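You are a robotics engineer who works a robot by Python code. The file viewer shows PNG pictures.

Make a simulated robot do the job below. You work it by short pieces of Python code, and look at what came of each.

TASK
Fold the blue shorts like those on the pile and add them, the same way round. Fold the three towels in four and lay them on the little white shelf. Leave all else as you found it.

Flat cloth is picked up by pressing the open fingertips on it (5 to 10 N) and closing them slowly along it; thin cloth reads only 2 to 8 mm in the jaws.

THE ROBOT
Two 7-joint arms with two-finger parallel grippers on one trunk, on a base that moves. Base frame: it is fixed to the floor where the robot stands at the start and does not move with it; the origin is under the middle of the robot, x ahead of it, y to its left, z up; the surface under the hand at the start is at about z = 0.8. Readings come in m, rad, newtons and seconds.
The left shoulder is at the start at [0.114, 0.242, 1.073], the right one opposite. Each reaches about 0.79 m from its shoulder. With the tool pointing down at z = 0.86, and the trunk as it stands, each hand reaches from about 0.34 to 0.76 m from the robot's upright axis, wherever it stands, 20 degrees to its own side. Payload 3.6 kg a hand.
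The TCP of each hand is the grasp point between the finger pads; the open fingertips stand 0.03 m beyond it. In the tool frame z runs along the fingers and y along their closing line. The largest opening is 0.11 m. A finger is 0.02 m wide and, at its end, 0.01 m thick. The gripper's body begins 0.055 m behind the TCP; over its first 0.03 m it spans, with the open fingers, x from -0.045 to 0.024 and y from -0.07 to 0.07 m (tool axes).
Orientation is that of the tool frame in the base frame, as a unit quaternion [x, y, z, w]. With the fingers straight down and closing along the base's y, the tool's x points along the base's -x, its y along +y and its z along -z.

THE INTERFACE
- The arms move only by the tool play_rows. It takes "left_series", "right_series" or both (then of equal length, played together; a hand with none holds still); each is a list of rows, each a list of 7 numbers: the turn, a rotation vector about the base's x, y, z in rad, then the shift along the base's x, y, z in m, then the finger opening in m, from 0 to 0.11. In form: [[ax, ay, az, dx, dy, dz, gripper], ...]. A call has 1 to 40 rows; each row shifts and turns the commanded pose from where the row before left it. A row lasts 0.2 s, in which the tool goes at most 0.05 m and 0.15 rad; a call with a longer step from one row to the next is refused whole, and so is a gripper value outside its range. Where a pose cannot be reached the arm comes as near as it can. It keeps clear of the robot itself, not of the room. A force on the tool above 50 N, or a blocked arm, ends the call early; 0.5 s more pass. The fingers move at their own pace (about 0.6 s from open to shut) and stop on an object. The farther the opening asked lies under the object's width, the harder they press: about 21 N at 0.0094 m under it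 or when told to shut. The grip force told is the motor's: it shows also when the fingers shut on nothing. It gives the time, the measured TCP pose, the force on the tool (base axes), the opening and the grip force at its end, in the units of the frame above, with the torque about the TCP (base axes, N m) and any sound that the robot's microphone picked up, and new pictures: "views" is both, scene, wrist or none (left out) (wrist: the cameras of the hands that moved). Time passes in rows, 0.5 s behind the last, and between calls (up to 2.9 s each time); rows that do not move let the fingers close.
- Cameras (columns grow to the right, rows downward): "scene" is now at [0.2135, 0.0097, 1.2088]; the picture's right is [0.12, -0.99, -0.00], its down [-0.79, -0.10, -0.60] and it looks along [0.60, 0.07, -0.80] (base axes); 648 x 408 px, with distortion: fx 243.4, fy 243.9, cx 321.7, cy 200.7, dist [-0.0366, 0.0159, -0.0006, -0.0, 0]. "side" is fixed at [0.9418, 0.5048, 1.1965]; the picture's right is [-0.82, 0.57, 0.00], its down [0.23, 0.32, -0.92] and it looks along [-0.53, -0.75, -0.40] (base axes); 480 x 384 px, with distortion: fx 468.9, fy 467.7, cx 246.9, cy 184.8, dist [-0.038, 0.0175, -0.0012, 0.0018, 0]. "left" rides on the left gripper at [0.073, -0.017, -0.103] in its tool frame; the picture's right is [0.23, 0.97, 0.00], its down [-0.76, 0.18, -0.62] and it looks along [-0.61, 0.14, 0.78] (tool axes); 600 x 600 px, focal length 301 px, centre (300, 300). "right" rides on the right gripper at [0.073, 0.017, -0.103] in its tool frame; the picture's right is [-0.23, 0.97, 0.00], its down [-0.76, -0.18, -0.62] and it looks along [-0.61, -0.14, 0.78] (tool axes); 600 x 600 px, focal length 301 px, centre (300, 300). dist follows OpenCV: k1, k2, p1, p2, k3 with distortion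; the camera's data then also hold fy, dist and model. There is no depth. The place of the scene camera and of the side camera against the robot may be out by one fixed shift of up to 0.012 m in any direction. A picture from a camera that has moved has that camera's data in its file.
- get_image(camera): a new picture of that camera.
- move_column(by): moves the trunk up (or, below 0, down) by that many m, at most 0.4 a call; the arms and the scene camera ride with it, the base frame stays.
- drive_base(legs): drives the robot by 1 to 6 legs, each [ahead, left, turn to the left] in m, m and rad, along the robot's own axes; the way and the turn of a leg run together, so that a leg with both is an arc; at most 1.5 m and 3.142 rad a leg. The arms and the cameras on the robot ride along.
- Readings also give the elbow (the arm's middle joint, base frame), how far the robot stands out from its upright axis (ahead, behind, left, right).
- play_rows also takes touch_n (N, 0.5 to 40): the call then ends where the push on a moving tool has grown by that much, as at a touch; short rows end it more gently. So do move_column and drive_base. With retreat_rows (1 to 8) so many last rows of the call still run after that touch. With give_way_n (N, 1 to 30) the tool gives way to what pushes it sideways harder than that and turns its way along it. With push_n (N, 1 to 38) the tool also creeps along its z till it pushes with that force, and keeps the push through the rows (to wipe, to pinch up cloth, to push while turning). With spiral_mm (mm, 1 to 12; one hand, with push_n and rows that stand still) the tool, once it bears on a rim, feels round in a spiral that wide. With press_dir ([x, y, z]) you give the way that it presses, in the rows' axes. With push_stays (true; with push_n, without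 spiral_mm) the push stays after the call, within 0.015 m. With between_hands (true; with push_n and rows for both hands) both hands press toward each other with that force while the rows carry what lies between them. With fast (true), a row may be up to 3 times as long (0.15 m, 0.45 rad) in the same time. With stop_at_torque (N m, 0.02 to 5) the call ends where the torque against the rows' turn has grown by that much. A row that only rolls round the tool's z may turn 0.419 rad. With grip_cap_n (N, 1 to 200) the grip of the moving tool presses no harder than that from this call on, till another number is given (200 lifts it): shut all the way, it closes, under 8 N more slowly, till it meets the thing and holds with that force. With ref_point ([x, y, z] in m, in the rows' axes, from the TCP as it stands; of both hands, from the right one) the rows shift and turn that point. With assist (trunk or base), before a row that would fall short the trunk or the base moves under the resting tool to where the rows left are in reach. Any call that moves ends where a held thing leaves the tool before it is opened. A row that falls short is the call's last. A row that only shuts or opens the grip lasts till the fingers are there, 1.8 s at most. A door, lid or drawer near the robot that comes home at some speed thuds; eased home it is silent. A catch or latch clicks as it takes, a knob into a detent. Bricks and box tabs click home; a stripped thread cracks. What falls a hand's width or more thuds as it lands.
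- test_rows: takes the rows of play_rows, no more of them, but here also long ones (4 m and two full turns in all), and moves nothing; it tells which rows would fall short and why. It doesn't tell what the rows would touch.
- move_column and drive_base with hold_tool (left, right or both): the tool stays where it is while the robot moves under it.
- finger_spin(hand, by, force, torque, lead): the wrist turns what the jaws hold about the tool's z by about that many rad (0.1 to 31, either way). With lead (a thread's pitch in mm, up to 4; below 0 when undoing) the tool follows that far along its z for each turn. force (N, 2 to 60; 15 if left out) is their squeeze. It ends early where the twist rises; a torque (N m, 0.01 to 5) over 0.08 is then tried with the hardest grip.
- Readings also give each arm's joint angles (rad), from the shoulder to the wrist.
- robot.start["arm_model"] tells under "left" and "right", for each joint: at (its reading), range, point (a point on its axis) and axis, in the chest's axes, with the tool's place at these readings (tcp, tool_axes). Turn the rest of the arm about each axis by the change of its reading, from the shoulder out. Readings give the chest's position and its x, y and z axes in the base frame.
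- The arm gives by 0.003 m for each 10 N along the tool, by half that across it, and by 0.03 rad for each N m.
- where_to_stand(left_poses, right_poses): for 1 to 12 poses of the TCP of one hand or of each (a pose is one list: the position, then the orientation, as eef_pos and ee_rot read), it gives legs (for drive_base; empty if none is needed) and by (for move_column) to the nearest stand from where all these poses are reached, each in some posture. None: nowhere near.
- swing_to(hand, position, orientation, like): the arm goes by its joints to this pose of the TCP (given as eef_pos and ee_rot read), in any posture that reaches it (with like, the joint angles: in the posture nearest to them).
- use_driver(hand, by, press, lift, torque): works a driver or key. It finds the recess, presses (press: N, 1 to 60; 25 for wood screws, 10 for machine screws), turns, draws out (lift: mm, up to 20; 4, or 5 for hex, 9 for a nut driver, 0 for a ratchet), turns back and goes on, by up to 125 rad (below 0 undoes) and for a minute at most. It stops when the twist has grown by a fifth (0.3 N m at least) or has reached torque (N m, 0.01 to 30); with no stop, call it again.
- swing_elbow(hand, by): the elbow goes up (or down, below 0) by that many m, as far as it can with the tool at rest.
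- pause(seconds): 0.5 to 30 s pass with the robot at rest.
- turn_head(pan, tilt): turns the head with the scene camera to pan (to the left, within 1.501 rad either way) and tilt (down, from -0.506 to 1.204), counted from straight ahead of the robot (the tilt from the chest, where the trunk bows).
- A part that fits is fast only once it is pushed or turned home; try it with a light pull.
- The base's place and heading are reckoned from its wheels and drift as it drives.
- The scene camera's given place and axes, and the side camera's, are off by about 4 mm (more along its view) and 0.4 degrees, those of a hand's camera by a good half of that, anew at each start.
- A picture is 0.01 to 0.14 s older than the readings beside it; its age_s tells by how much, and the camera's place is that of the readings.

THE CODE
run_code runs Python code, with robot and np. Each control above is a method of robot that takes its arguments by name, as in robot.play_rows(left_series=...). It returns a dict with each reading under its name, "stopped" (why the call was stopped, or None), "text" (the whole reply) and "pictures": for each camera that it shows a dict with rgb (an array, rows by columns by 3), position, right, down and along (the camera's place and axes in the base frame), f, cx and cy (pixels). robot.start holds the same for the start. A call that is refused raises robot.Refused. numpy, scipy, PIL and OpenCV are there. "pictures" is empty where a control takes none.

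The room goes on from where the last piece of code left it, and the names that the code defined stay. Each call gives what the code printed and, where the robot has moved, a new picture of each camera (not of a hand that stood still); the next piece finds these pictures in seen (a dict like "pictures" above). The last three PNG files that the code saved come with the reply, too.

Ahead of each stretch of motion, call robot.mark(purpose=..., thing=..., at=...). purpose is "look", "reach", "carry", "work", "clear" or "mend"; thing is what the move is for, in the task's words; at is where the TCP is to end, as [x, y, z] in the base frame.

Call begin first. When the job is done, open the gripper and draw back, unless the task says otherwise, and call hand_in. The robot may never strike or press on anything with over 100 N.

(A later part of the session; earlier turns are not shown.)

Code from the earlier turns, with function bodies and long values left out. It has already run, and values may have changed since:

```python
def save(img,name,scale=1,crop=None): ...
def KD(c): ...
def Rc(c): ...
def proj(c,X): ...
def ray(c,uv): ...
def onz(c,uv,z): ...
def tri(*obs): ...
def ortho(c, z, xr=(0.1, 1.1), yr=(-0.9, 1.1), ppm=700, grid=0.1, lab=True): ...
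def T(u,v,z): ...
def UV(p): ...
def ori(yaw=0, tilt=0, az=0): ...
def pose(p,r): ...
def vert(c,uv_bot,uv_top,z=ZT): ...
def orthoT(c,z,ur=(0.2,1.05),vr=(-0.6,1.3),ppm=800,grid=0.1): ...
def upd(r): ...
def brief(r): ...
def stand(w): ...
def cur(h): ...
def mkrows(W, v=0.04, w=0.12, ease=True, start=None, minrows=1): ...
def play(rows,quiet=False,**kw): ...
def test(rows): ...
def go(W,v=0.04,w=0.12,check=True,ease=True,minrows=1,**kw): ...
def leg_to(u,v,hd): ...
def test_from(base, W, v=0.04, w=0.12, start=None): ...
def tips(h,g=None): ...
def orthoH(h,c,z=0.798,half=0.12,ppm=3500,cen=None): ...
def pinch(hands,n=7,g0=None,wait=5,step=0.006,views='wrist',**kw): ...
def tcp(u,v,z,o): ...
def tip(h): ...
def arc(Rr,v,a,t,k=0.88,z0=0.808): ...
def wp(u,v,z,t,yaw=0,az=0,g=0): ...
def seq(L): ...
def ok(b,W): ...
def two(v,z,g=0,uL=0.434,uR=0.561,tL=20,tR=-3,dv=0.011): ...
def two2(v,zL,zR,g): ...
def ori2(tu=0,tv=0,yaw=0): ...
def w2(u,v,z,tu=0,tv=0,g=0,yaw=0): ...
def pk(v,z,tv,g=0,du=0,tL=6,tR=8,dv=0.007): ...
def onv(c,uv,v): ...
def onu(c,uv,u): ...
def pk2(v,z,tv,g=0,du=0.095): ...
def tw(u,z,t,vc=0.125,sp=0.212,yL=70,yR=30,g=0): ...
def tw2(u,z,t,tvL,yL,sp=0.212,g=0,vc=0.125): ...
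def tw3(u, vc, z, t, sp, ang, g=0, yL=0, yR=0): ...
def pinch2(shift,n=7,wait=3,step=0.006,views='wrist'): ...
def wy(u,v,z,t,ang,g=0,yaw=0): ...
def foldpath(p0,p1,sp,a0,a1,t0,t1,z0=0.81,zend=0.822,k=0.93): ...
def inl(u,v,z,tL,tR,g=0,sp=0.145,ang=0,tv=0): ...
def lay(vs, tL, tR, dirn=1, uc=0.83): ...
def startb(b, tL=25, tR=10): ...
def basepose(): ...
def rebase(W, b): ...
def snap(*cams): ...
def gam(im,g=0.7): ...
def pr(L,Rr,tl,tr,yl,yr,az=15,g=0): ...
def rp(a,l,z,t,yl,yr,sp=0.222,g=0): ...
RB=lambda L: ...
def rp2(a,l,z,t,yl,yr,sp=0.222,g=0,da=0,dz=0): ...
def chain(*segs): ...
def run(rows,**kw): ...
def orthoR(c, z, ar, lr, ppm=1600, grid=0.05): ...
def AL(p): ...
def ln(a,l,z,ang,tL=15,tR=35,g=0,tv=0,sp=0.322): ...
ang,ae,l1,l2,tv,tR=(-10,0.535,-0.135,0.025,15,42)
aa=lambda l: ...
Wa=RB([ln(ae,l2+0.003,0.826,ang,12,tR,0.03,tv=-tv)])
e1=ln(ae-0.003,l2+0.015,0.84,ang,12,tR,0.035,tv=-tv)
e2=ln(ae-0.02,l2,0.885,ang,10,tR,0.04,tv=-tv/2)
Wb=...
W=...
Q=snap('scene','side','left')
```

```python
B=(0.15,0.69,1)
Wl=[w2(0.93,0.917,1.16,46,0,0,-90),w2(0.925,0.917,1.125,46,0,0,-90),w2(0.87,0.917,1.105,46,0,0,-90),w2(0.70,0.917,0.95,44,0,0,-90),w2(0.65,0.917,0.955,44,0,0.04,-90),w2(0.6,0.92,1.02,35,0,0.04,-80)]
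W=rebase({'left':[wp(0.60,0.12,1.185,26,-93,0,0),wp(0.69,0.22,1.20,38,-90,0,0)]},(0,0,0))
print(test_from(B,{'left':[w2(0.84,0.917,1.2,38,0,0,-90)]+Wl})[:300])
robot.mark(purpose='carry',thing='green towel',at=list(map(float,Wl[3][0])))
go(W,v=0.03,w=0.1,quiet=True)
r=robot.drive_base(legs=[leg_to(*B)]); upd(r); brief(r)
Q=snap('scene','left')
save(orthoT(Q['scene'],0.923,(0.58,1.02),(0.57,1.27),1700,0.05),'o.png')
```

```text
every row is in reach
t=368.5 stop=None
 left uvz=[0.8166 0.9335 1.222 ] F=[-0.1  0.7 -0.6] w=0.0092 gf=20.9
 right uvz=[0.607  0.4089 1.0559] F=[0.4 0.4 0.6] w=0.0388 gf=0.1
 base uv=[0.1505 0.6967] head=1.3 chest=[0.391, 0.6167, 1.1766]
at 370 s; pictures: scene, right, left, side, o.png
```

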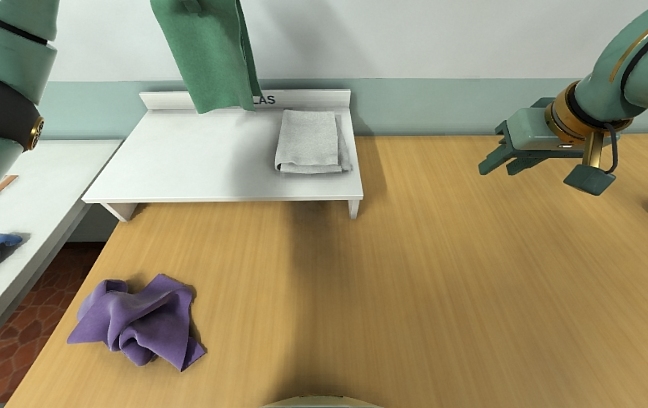

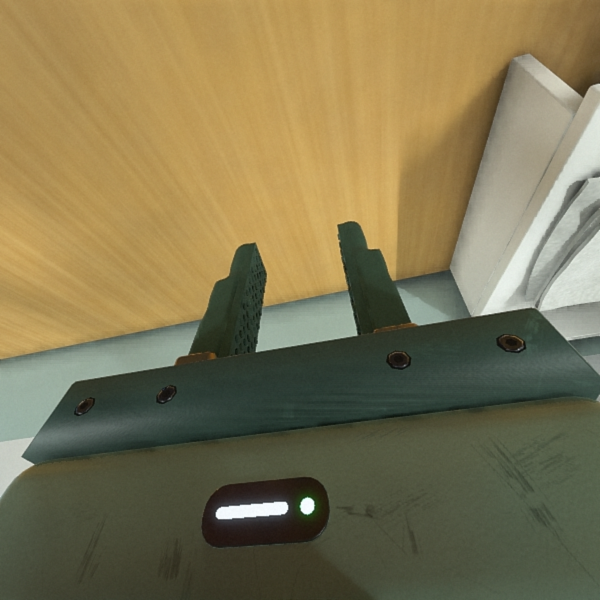

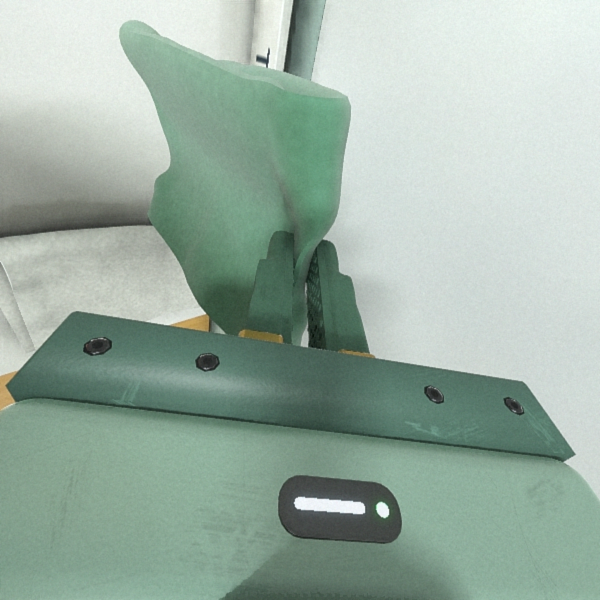

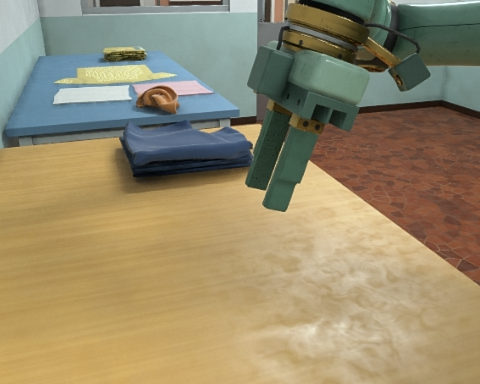

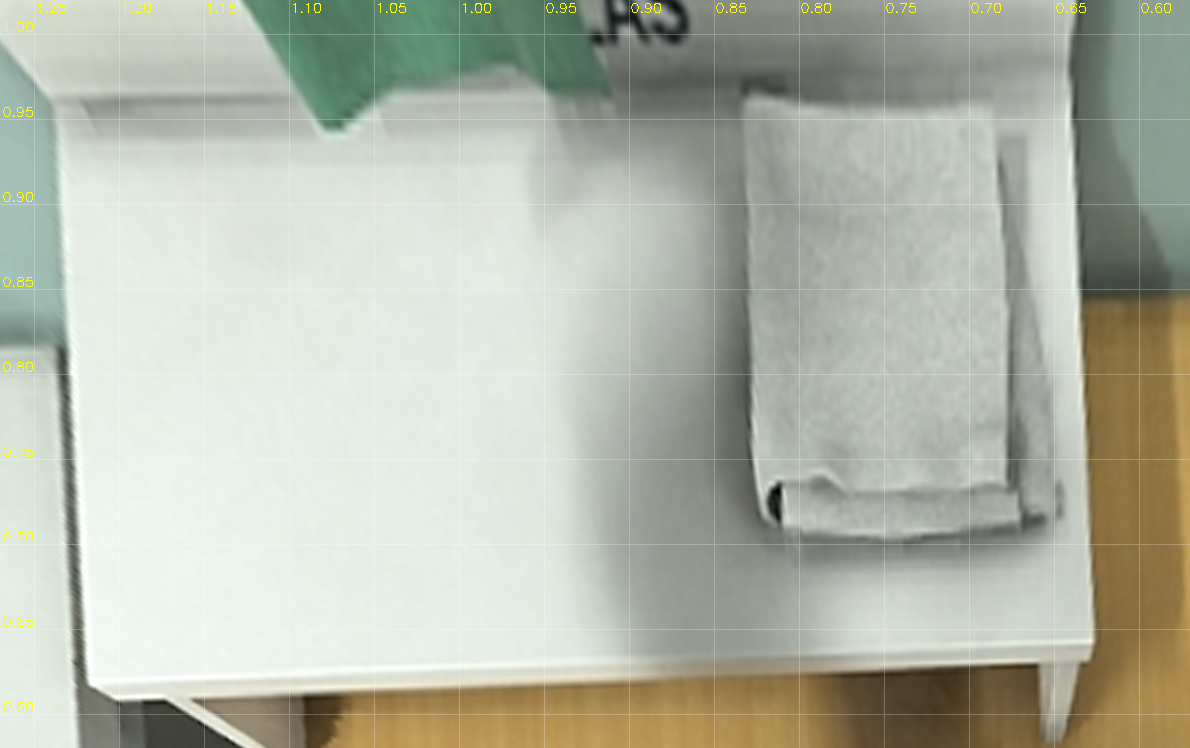

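```python
Q=snap('scene','left')
save(gam(Q['scene']['rgb'])[0:130,140:290],'s.png',6)
save(gam(Q['left']['rgb'])[0:350,80:400],'w.png',2.5)
print(tip('left'))
for a,b in [((199,113),(128,24)),((253,110),(150,217))]:
    X,e=tri((Q['scene'],a),(Q['left'],b)); print(np.round(UV(X),3),np.round(e,4))
```

```text
[0.8339 0.9339 1.2   ]
[0.814 1.    1.003] [0.0015 0.0015]
[0.816 0.868 1.014] [0.0056 0.0056]
at 371 s; pictures: s.png, w.png
```

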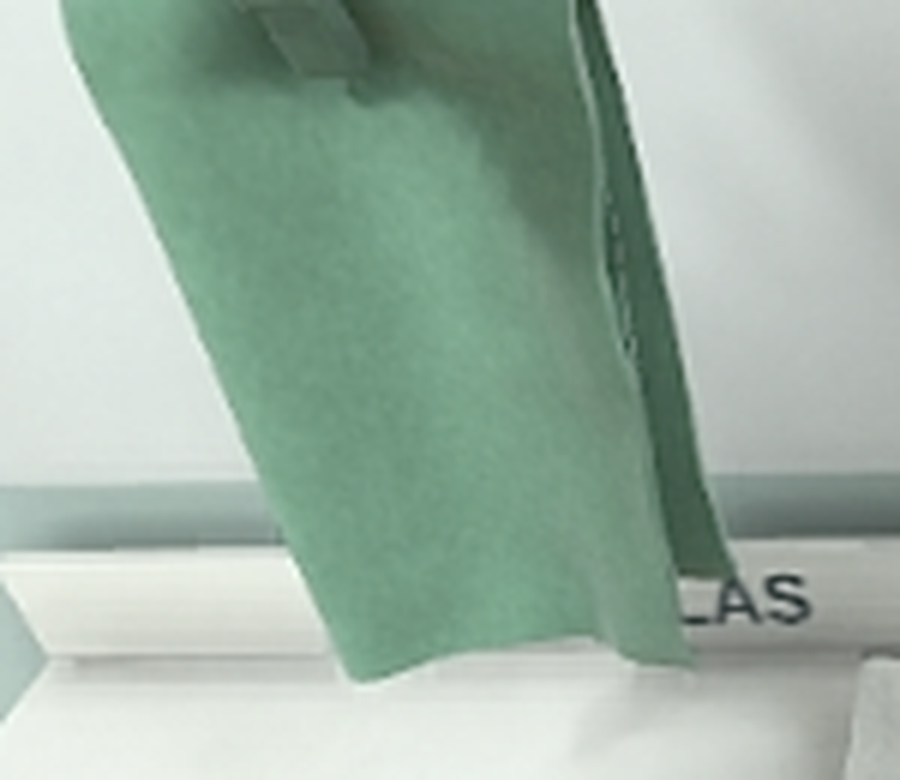

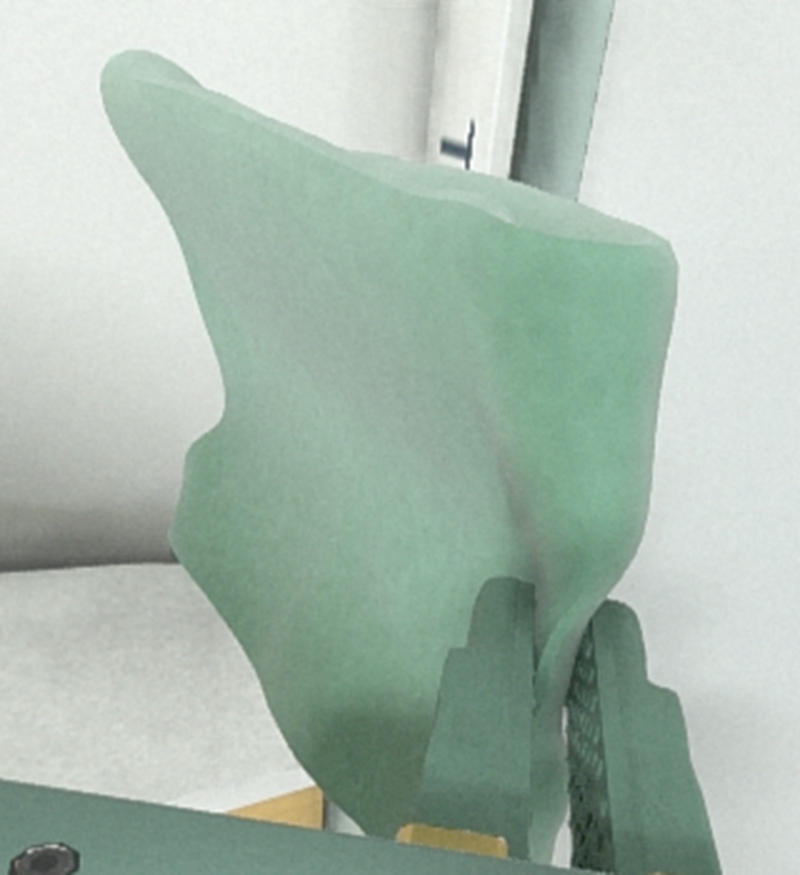

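```python
def sh(u,z,t,vc,g=0,ang=2.3): return wy(u,vc+(u-0.8)*np.tan(np.radians(ang)),z,t,ang,g,-90)
vc=0.932
W={'left':[sh(0.905,1.19,43,vc),sh(0.925,1.145,46,vc),sh(0.91,1.123,46,vc),sh(0.855,1.106,46,vc),sh(0.795,1.065,46,vc),sh(0.74,1.008,45,vc),sh(0.688,0.95,44,vc)]}
robot.mark(purpose='carry',thing='green towel',at=list(map(float,W['left'][-1][0])))
r=go(W,v=0.02,w=0.1,views='both')
```

```text
t=375.9 stop=None
 left uvz=[0.6684 0.9274 0.9694] F=[ 0.4  0.8 -0.2] w=0.0092 gf=21.4
 right uvz=[0.6072 0.4096 1.0561] F=[0.9 0.3 0.1] w=0.0388 gf=0.2
 base uv=[0.1505 0.6968] head=1.3 chest=[0.3915, 0.6173, 1.1763]
 left joints allow a turn about the tool's z of: [3.316, -3.84]
at 376 s; pictures: scene, left, side
```

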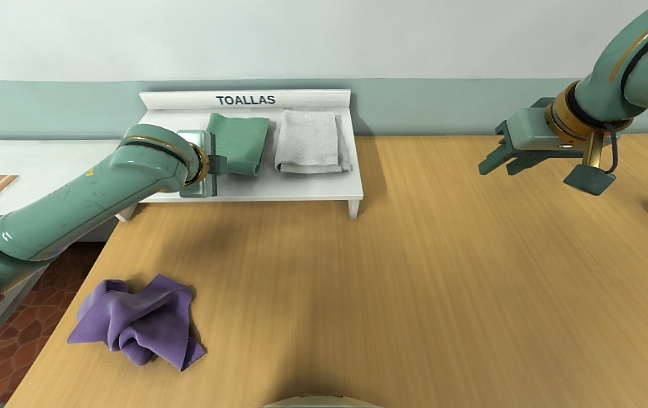

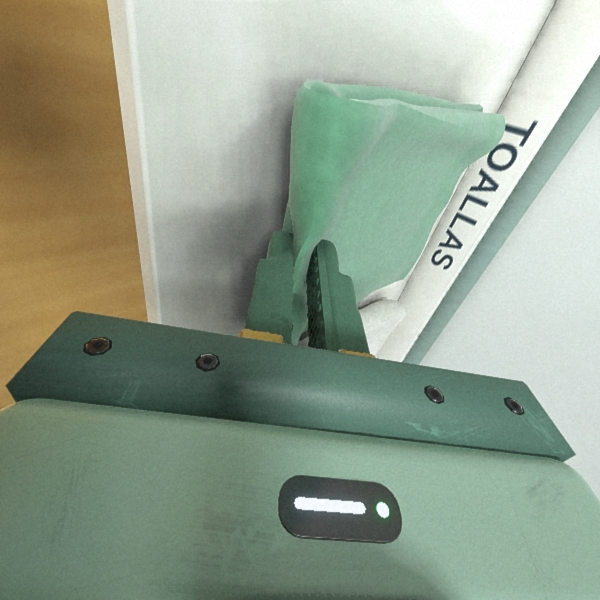

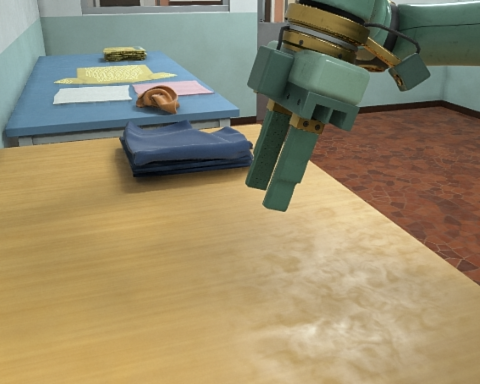

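```python
Wa={'left':[sh(0.687,0.952,44,vc,0.03)]}
Wb={'left':[sh(0.66,0.957,44,vc,0.034),sh(0.635,0.985,40,vc,0.036),wy(0.58,0.99,1.02,22,10,0.036,-65),wy(0.53,1.06,1.0,5,20,0.036,-35)]}
robot.mark(purpose='clear',thing='green towel',at=list(map(float,Wb['left'][-1][0])))
r=run(chain((Wa,dict(minrows=3)),(Wb,dict(v=0.025,w=0.14))),views='both')
Q=snap('scene','left')
save(orthoT(Q['scene'],0.935,(0.58,1.02),(0.57,1.27),1700,0.05),'o.png')
save(np.hstack([gam(orthoT(Q['scene'],0.81,(0.28,0.6),(0.87,1.25),2000,0.05)),gam(orthoT(Q['left'],0.81,(0.28,0.6),(0.87,1.25),2000,0.05))]),'o2.png')
```

```text
t=379.6 stop=None
 left uvz=[0.528  1.0597 1.0285] F=[ 0.4  0.6 -0.4] w=0.0342 gf=0.1
 right uvz=[0.6069 0.4097 1.0563] F=[0.9 0.2 0.2] w=0.0388 gf=0.0
 base uv=[0.1505 0.6968] head=1.3 chest=[0.3912, 0.6176, 1.1763]
 left joints allow a turn about the tool's z of: [4.712, -1.745]
at 380 s; pictures: scene, left, side, o.png, o2.png
```

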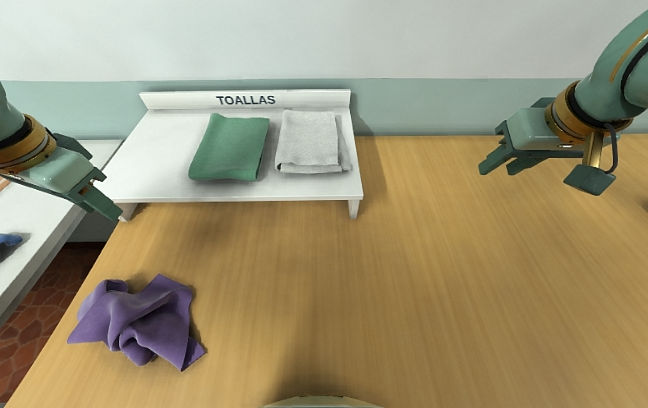

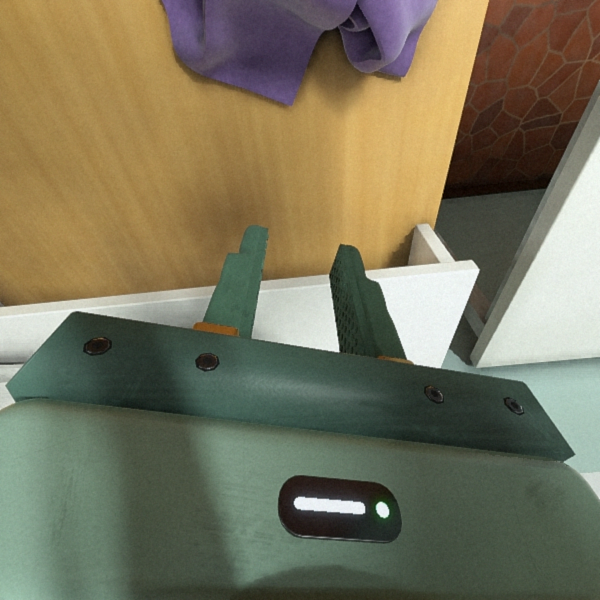

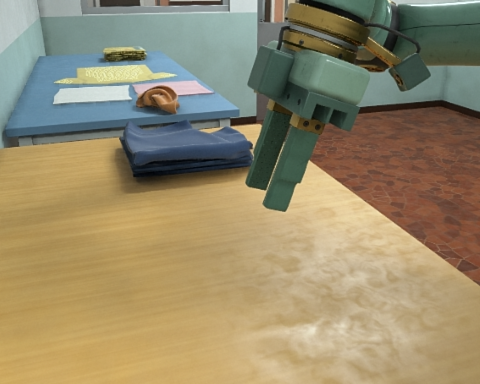

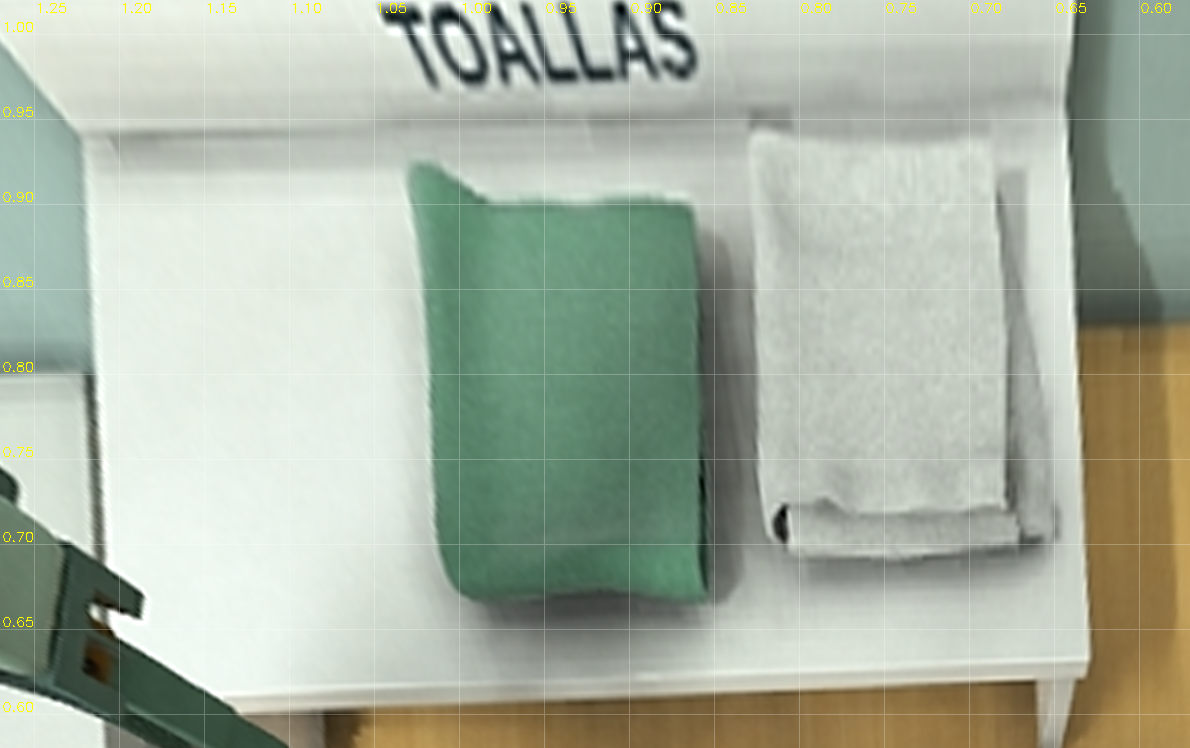

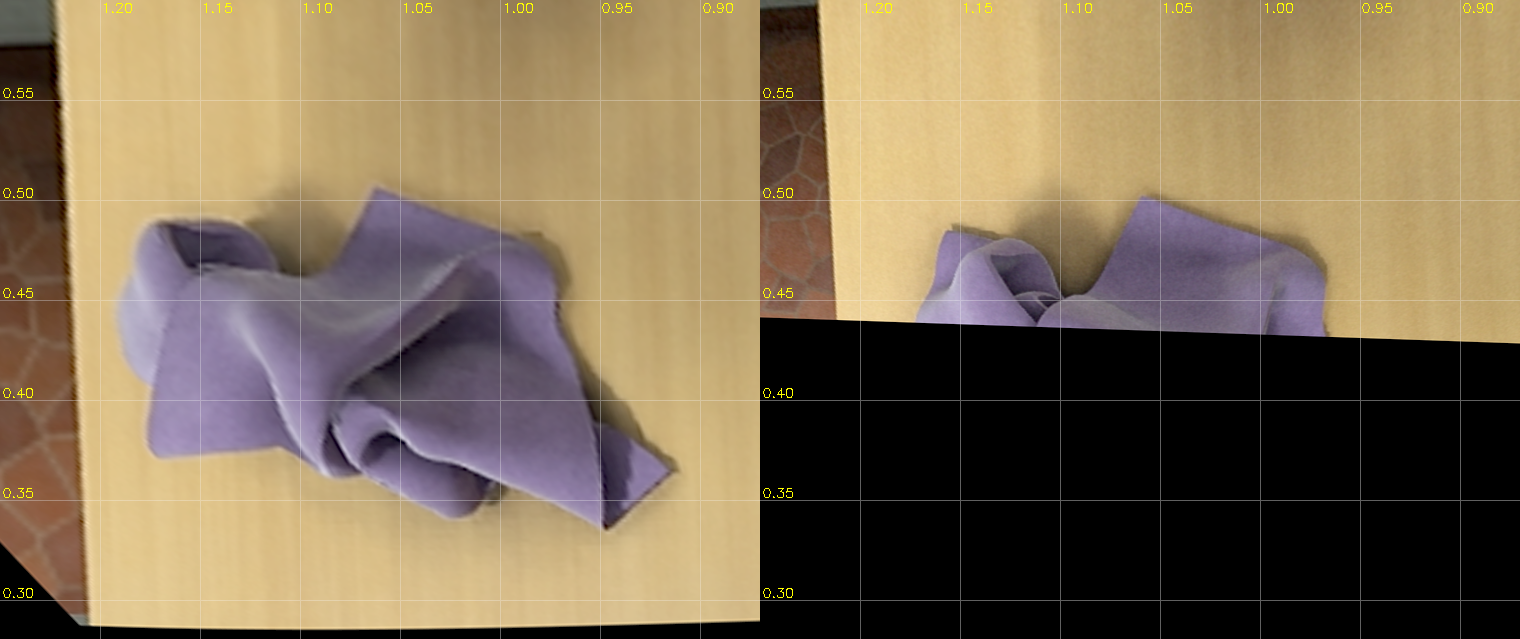

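```python
for b in [(-0.02,0.95,0),(-0.02,0.90,8),(-0.03,0.98,0)]:
    W={'left':[wy(0.48,1.10,0.93,0,0,0.034,-70),wy(0.472,1.048,0.81,0,-110,0.034),wy(0.40,1.08,0.97,0,-95,0),wy(0.37,1.10,0.98,0,-85,0)],
       'right':[wy(0.45,0.72,1.0,15,10,0.034),wy(0.42,0.78,0.95,15,30,0.034),wy(0.38,0.86,0.9,12,45,0.034),wy(0.36,0.94,0.81,12,55,0.034)]}
    print(b,test_from(b,W,0.05,0.2)[:200])
```

```text
(-0.02, 0.95, 0) every row is in reach
(-0.02, 0.9, 8) every row is in reach
(-0.03, 0.98, 0) every row is in reach
at 380 s; pictures: scene, side
```

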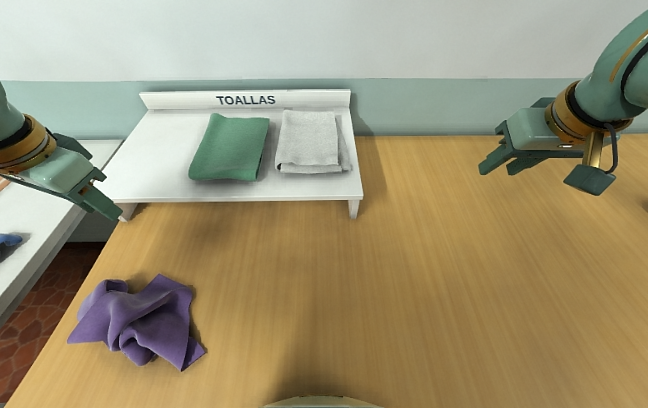

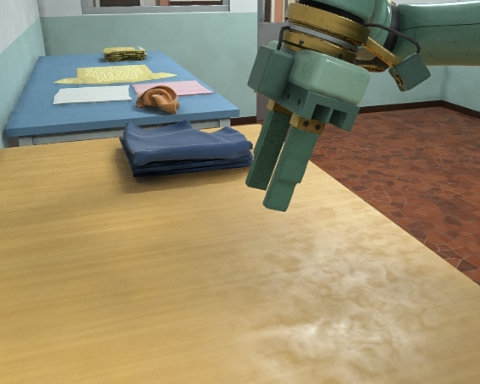

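```python
robot.mark(purpose='reach',thing='purple towel',at=list(map(float,T(0.472,1.048,0.875))))
r=robot.drive_base(legs=[leg_to(-0.02,0.92,3)]); upd(r); brief(r)
cP=r['pictures']['scene']
W={'left':[wy(0.43,1.16,0.95,0,-70,0.034),wy(0.47,1.065,0.89,0,-105,0.034),wy(0.473,1.05,0.848,0,-109,0.034)],
   'right':[wy(0.41,0.72,0.98,16,20,0.034),wy(0.37,0.79,0.93,13,38,0.034),wy(0.355,0.81,0.91,12,45,0.034)]}
r=go(W,v=0.04,w=0.14,views='both'); P=r['pictures']
save(gam(orthoH('left',P['left'],0.805,0.1,4000)),'w.png')
save(gam(orthoT(P['right'],0.805,(0.28,0.55),(0.86,1.15),3000,0.02)),'w2.png')
```

```text
t=382.1 stop=None
 left uvz=[0.3479 1.2903 1.0284] F=[ 0.7  0.7 -0.5] w=0.0342 gf=0.1
 right uvz=[0.4466 0.6431 1.0556] F=[0.7 0.  0.6] w=0.0388 gf=0.1
 base uv=[-0.0217  0.9151] head=3.6 chest=[0.2895, 0.8764, 1.1764]
t=385.4 stop=None
 left uvz=[0.473  1.0504 0.8756] F=[ 0.   0.5 -0.2] w=0.0342 gf=0.0
 right uvz=[0.3507 0.8059 0.9378] F=[0.8 0.  0.4] w=0.0358 gf=0.1
 base uv=[-0.0217  0.9152] head=3.6 chest=[0.2892, 0.8769, 1.1765]
 left joints allow a turn about the tool's z of: [2.967, -3.142]
 right joints allow a turn about the tool's z of: [1.571, -4.712]
at 385 s; pictures: scene, right, left, side, w.png, w2.png
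```

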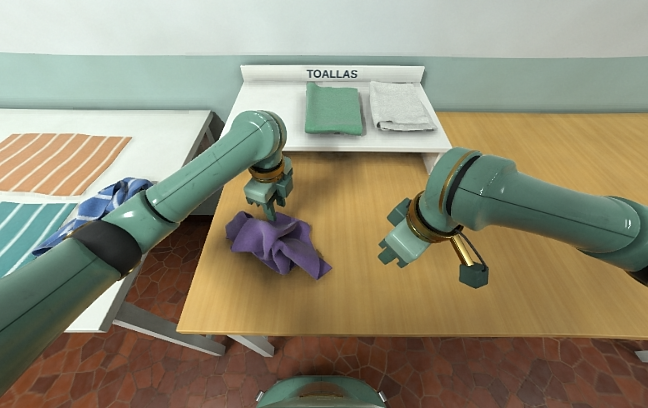

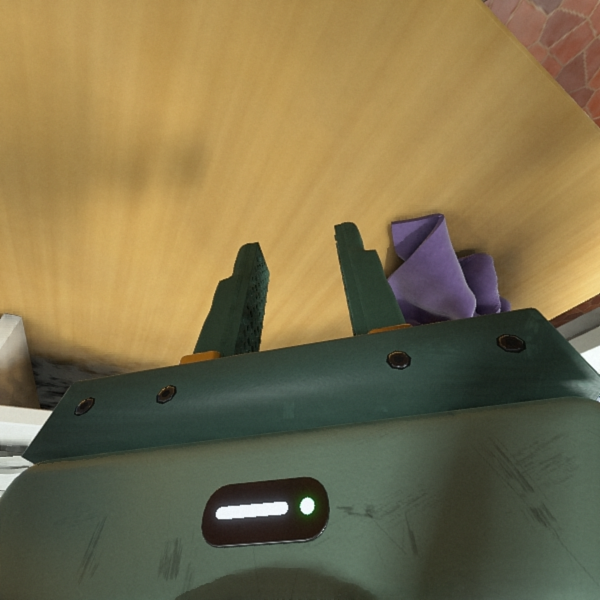

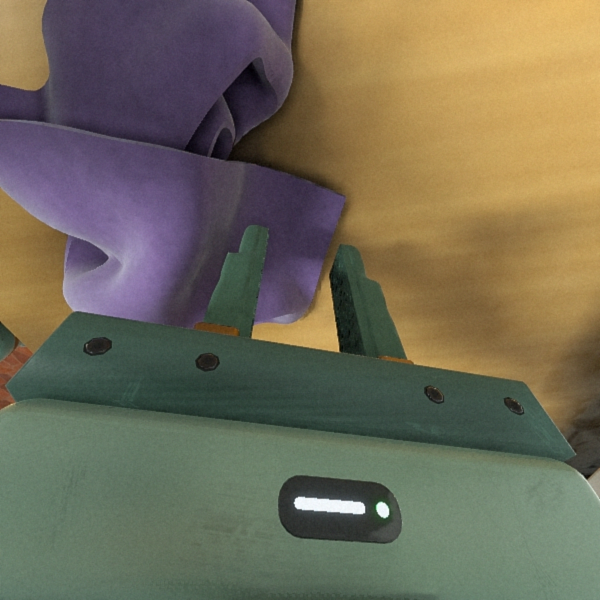

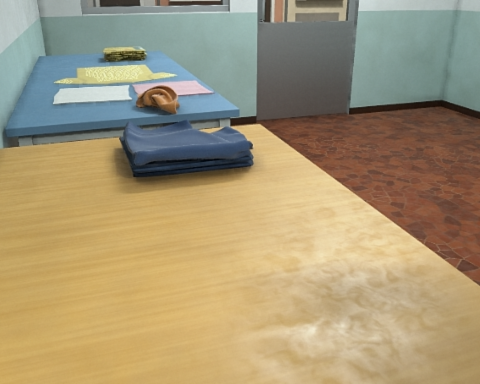

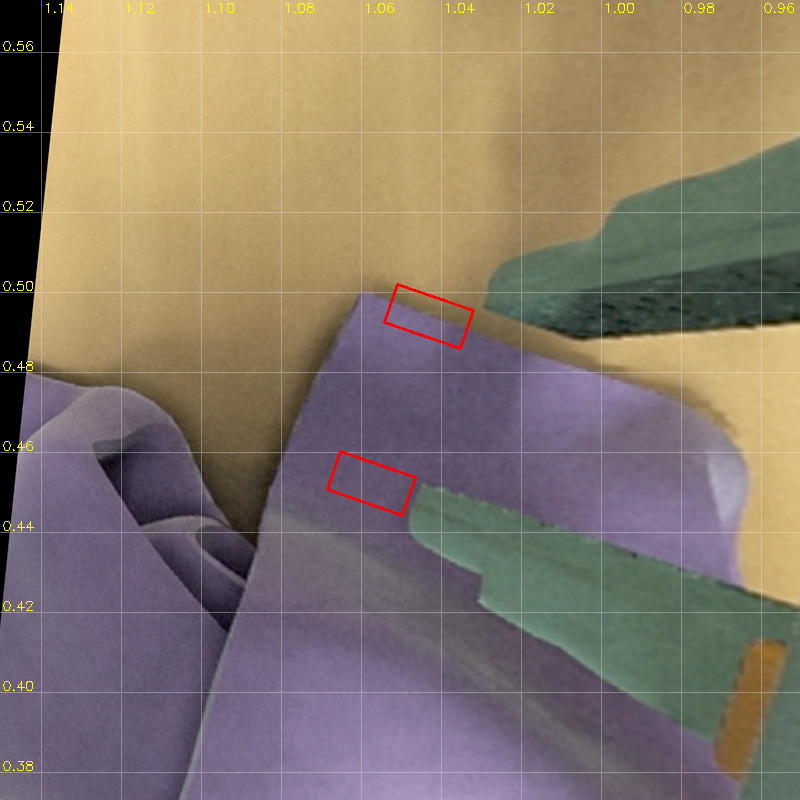

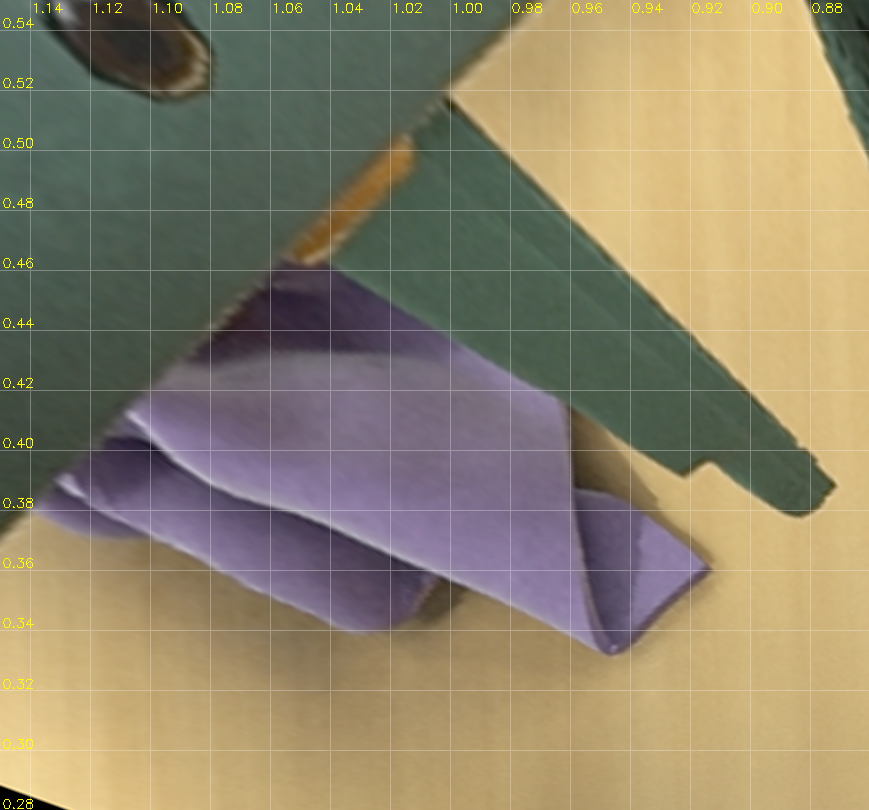

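```python
W={'left':[wy(0.469,1.048,0.828,0,-109,0.034),wy(0.467,1.048,0.813,0,-109,0.034)]}
robot.mark(purpose='reach',thing='purple towel',at=list(map(float,W['left'][-1][0])))
go(W,v=0.015,quiet=True)
r=pinch(['left'],n=7,wait=3,views='wrist')
print(tip('left'))
```

```text
t=393.9 stop=None
 left uvz=[0.4665 1.048  0.8348] F=[ 0.6 -0.5  6. ] w=0.0070 gf=2.7
 right uvz=[0.3504 0.8055 0.9381] F=[ 0.5 -0.1  0.4] w=0.0358 gf=0.1
 base uv=[-0.0217  0.9152] head=3.6 chest=[0.2888, 0.8772, 1.1764]
 left_mean force: [0.24, 0.73, 6.32]
 right_mean force: [0.66, -0.07, 0.25]
 left joints allow a turn about the tool's z of: [2.793, -3.142]
[0.4666 1.0479 0.8068]
at 394 s; pictures: scene, left, side
```

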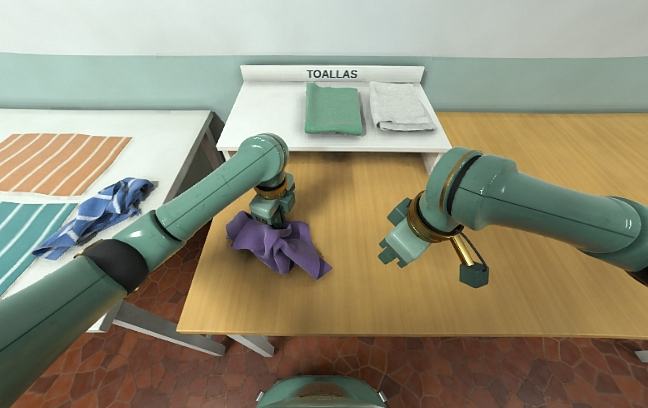

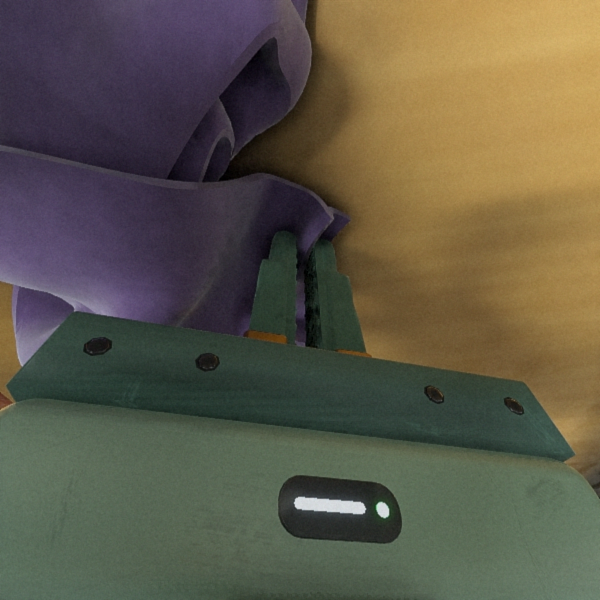

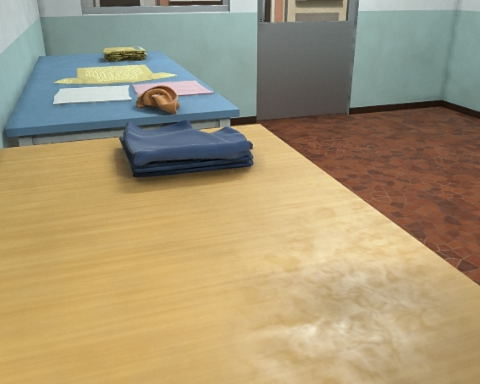

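```python
W={'left':[wy(0.465,1.048,0.84,0,-109,0),wy(0.43,1.06,0.94,0,-100,0),wy(0.35,1.105,0.955,0,-85,0)],
   'right':[wy(0.355,0.815,0.908,12,45,0.034),wy(0.352,0.85,0.89,12,48,0.034),wy(0.35,0.895,0.86,12,52,0.034)]}
robot.mark(purpose='work',thing='purple towel: open out',at=list(map(float,W['left'][-1][0])))
r=go(W,v=0.025,w=0.12,views='both'); P=r['pictures']
save(gam(orthoH('right',P['right'],0.805,0.1,4000,cen=(0.36,0.93))),'w.png')
save(gam(P['scene']['rgb'])[170:320,180:400],'s.png',5)
```

```text
t=396.7 stop=None
 left uvz=[0.3498 1.1046 0.9806] F=[ 0.4  1.2 -0.4] w=0.0045 gf=20.8
 right uvz=[0.3463 0.8911 0.8876] F=[ 0.7 -0.2  0.3] w=0.0358 gf=0.0
 base uv=[-0.0217  0.9152] head=3.6 chest=[0.2892, 0.8773, 1.1767]
 left joints allow a turn about the tool's z of: [4.014, -2.967]
 right joints allow a turn about the tool's z of: [1.571, -4.363]
at 398 s; pictures: scene, right, left, side, w.png, s.png
```

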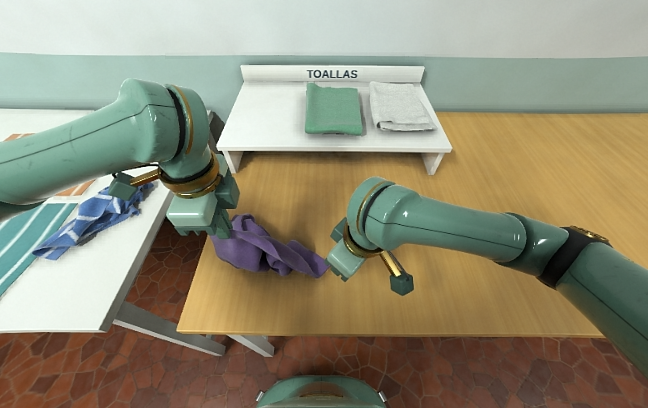

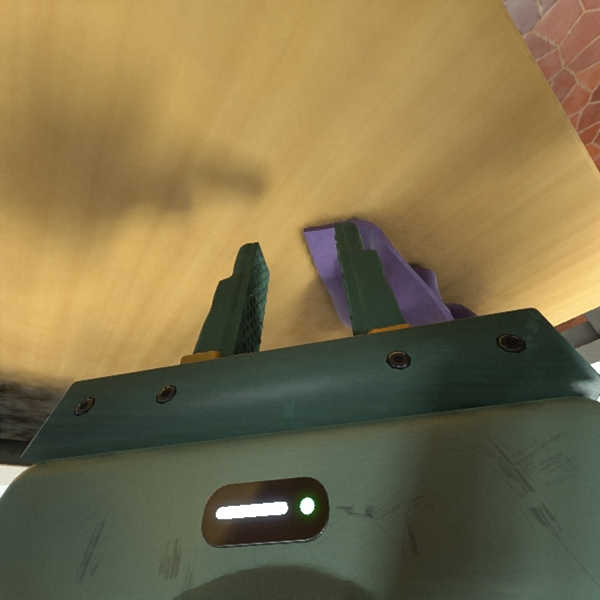

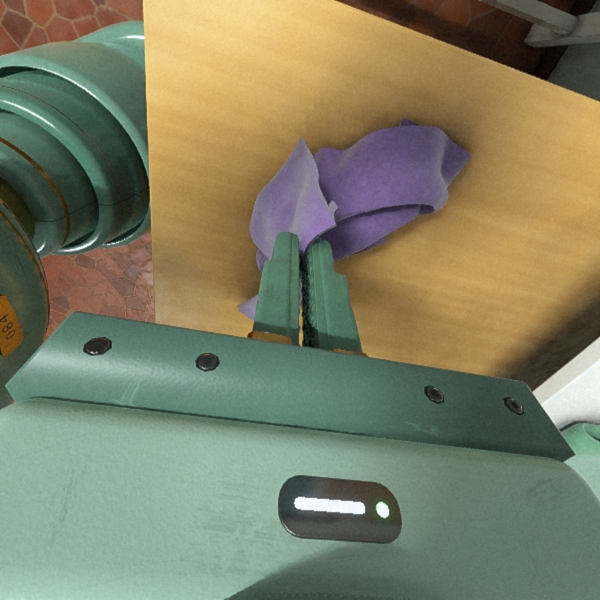

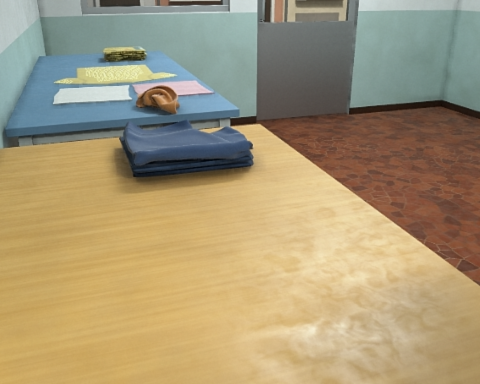

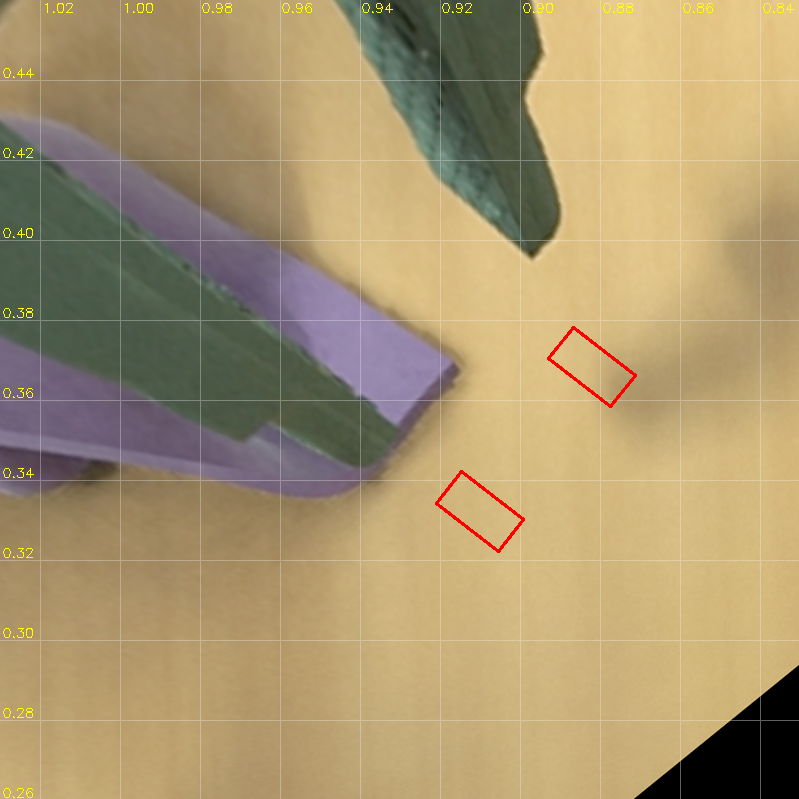

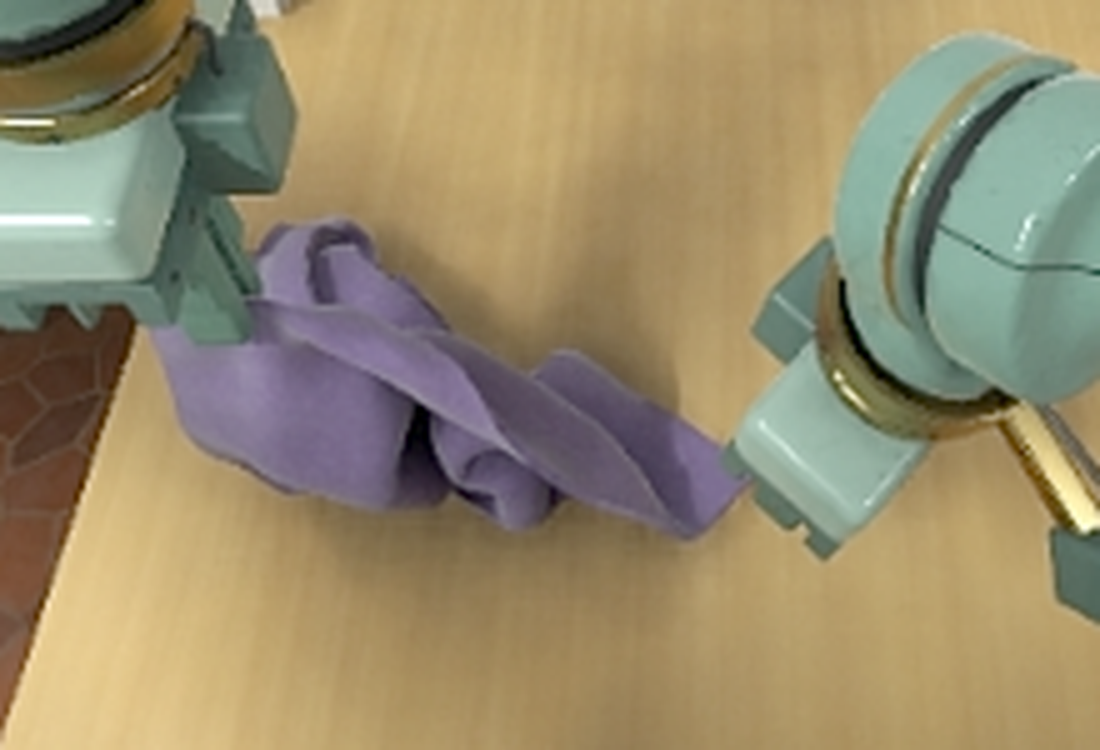

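```python
W={'left':[wy(0.335,1.115,0.935,0,-82,0),wy(0.322,1.13,0.91,0,-80,0)],
   'right':[wy(0.355,0.915,0.848,12,55,0.03),wy(0.358,0.935,0.836,12,57,0.028)]}
robot.mark(purpose='reach',thing='purple towel',at=list(map(float,W['right'][-1][0])))
r=go(W,v=0.02,w=0.12,views='wrist'); P=r['pictures']
save(gam(orthoH('right',P['right'],0.805,0.08,5000,cen=(0.36,0.95))),'w.png')
```

```text
t=399.0 stop=None
 left uvz=[0.3226 1.1311 0.9376] F=[ 0.2  0.8 -0.3] w=0.0045 gf=21.3
 right uvz=[0.3556 0.9301 0.8632] F=[0.9 0.  0.5] w=0.0298 gf=0.0
 base uv=[-0.0217  0.9152] head=3.6 chest=[0.2893, 0.8775, 1.1767]
 left joints allow a turn about the tool's z of: [4.014, -2.443]
 right joints allow a turn about the tool's z of: [1.745, -4.189]
at 399 s; pictures: scene, right, left, side, w.png
```

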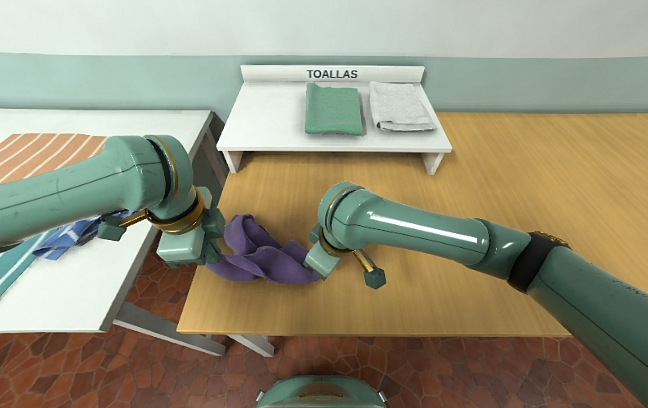

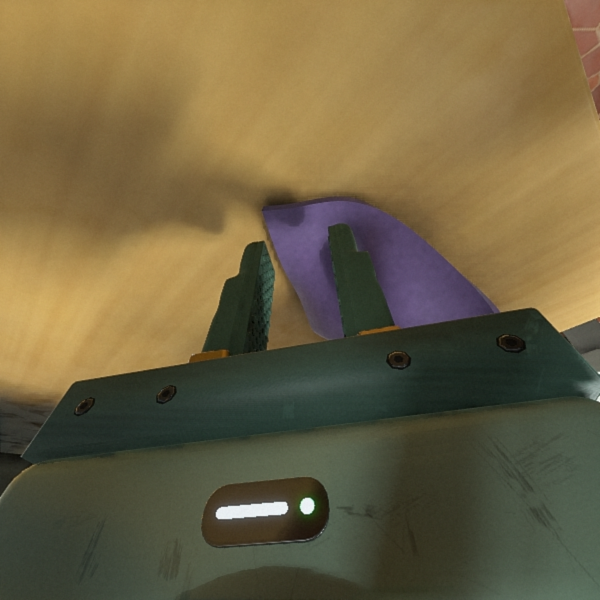

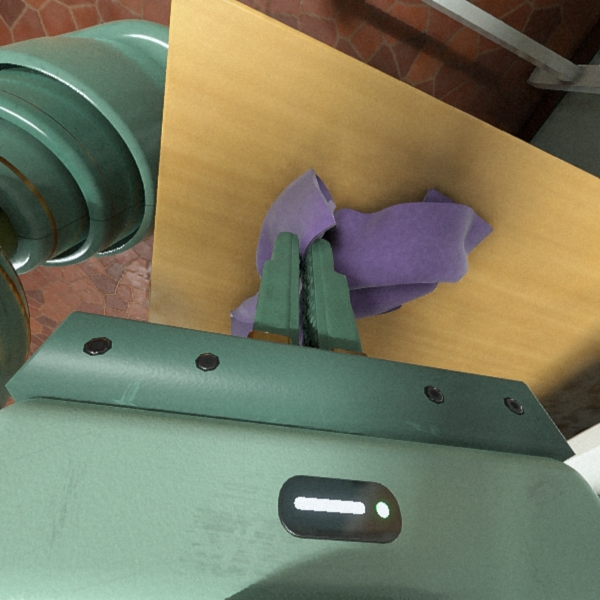

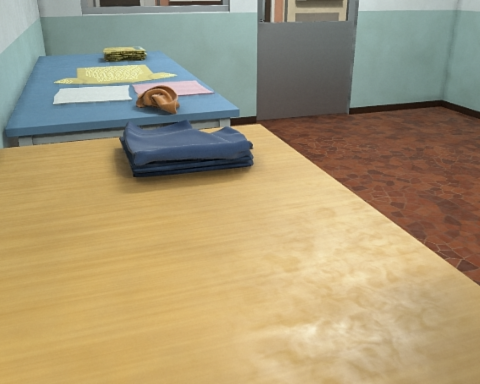

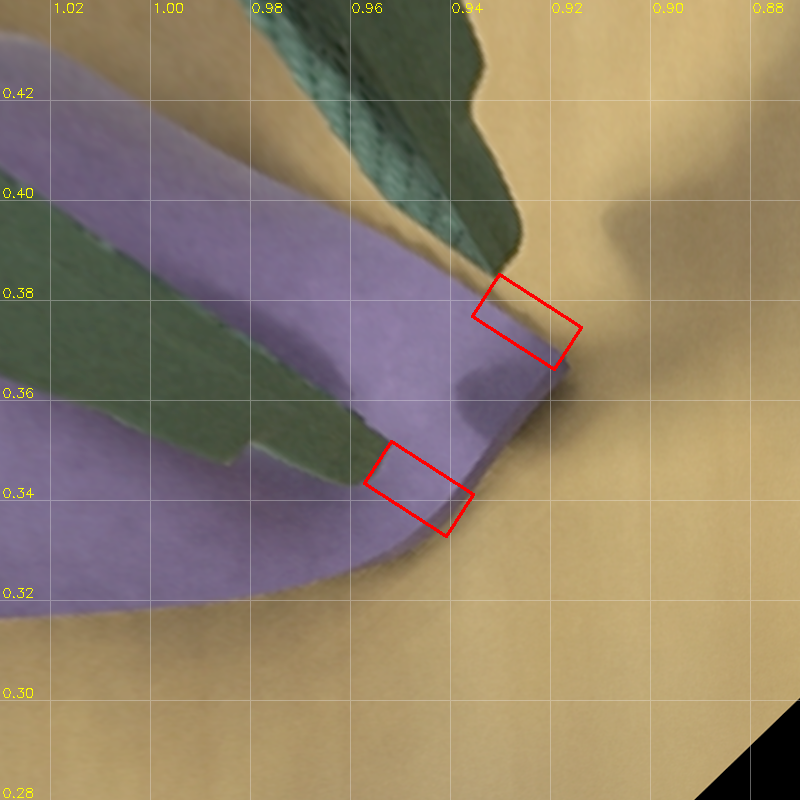

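```python
W={'right':[wy(0.356,0.945,0.824,12,56,0.033),wy(0.355,0.948,0.811,12,56,0.033)]}
robot.mark(purpose='reach',thing='purple towel',at=list(map(float,W['right'][-1][0])))
go(W,v=0.015,quiet=True)
r=pinch(['right'],n=7,wait=3,views='wrist')
print(tip('right'),tip('left'))
```

```text
t=406.7 stop=None
 left uvz=[0.3224 1.131  0.9378] F=[ 0.3  0.8 -0.2] w=0.0045 gf=21.4
 right uvz=[0.3511 0.9435 0.8365] F=[0.3 1.5 6.6] w=0.0069 gf=5.8
 base uv=[-0.0217  0.9152] head=3.6 chest=[0.2889, 0.8777, 1.1764]
 left_mean force: [0.26, 0.79, -0.22]
 right_mean force: [0.35, 1.13, 6.39]
 right joints allow a turn about the tool's z of: [2.094, -4.189]
[0.3545 0.9485 0.8092] [0.3223 1.1309 0.9098]
at 407 s; pictures: scene, right, side
```

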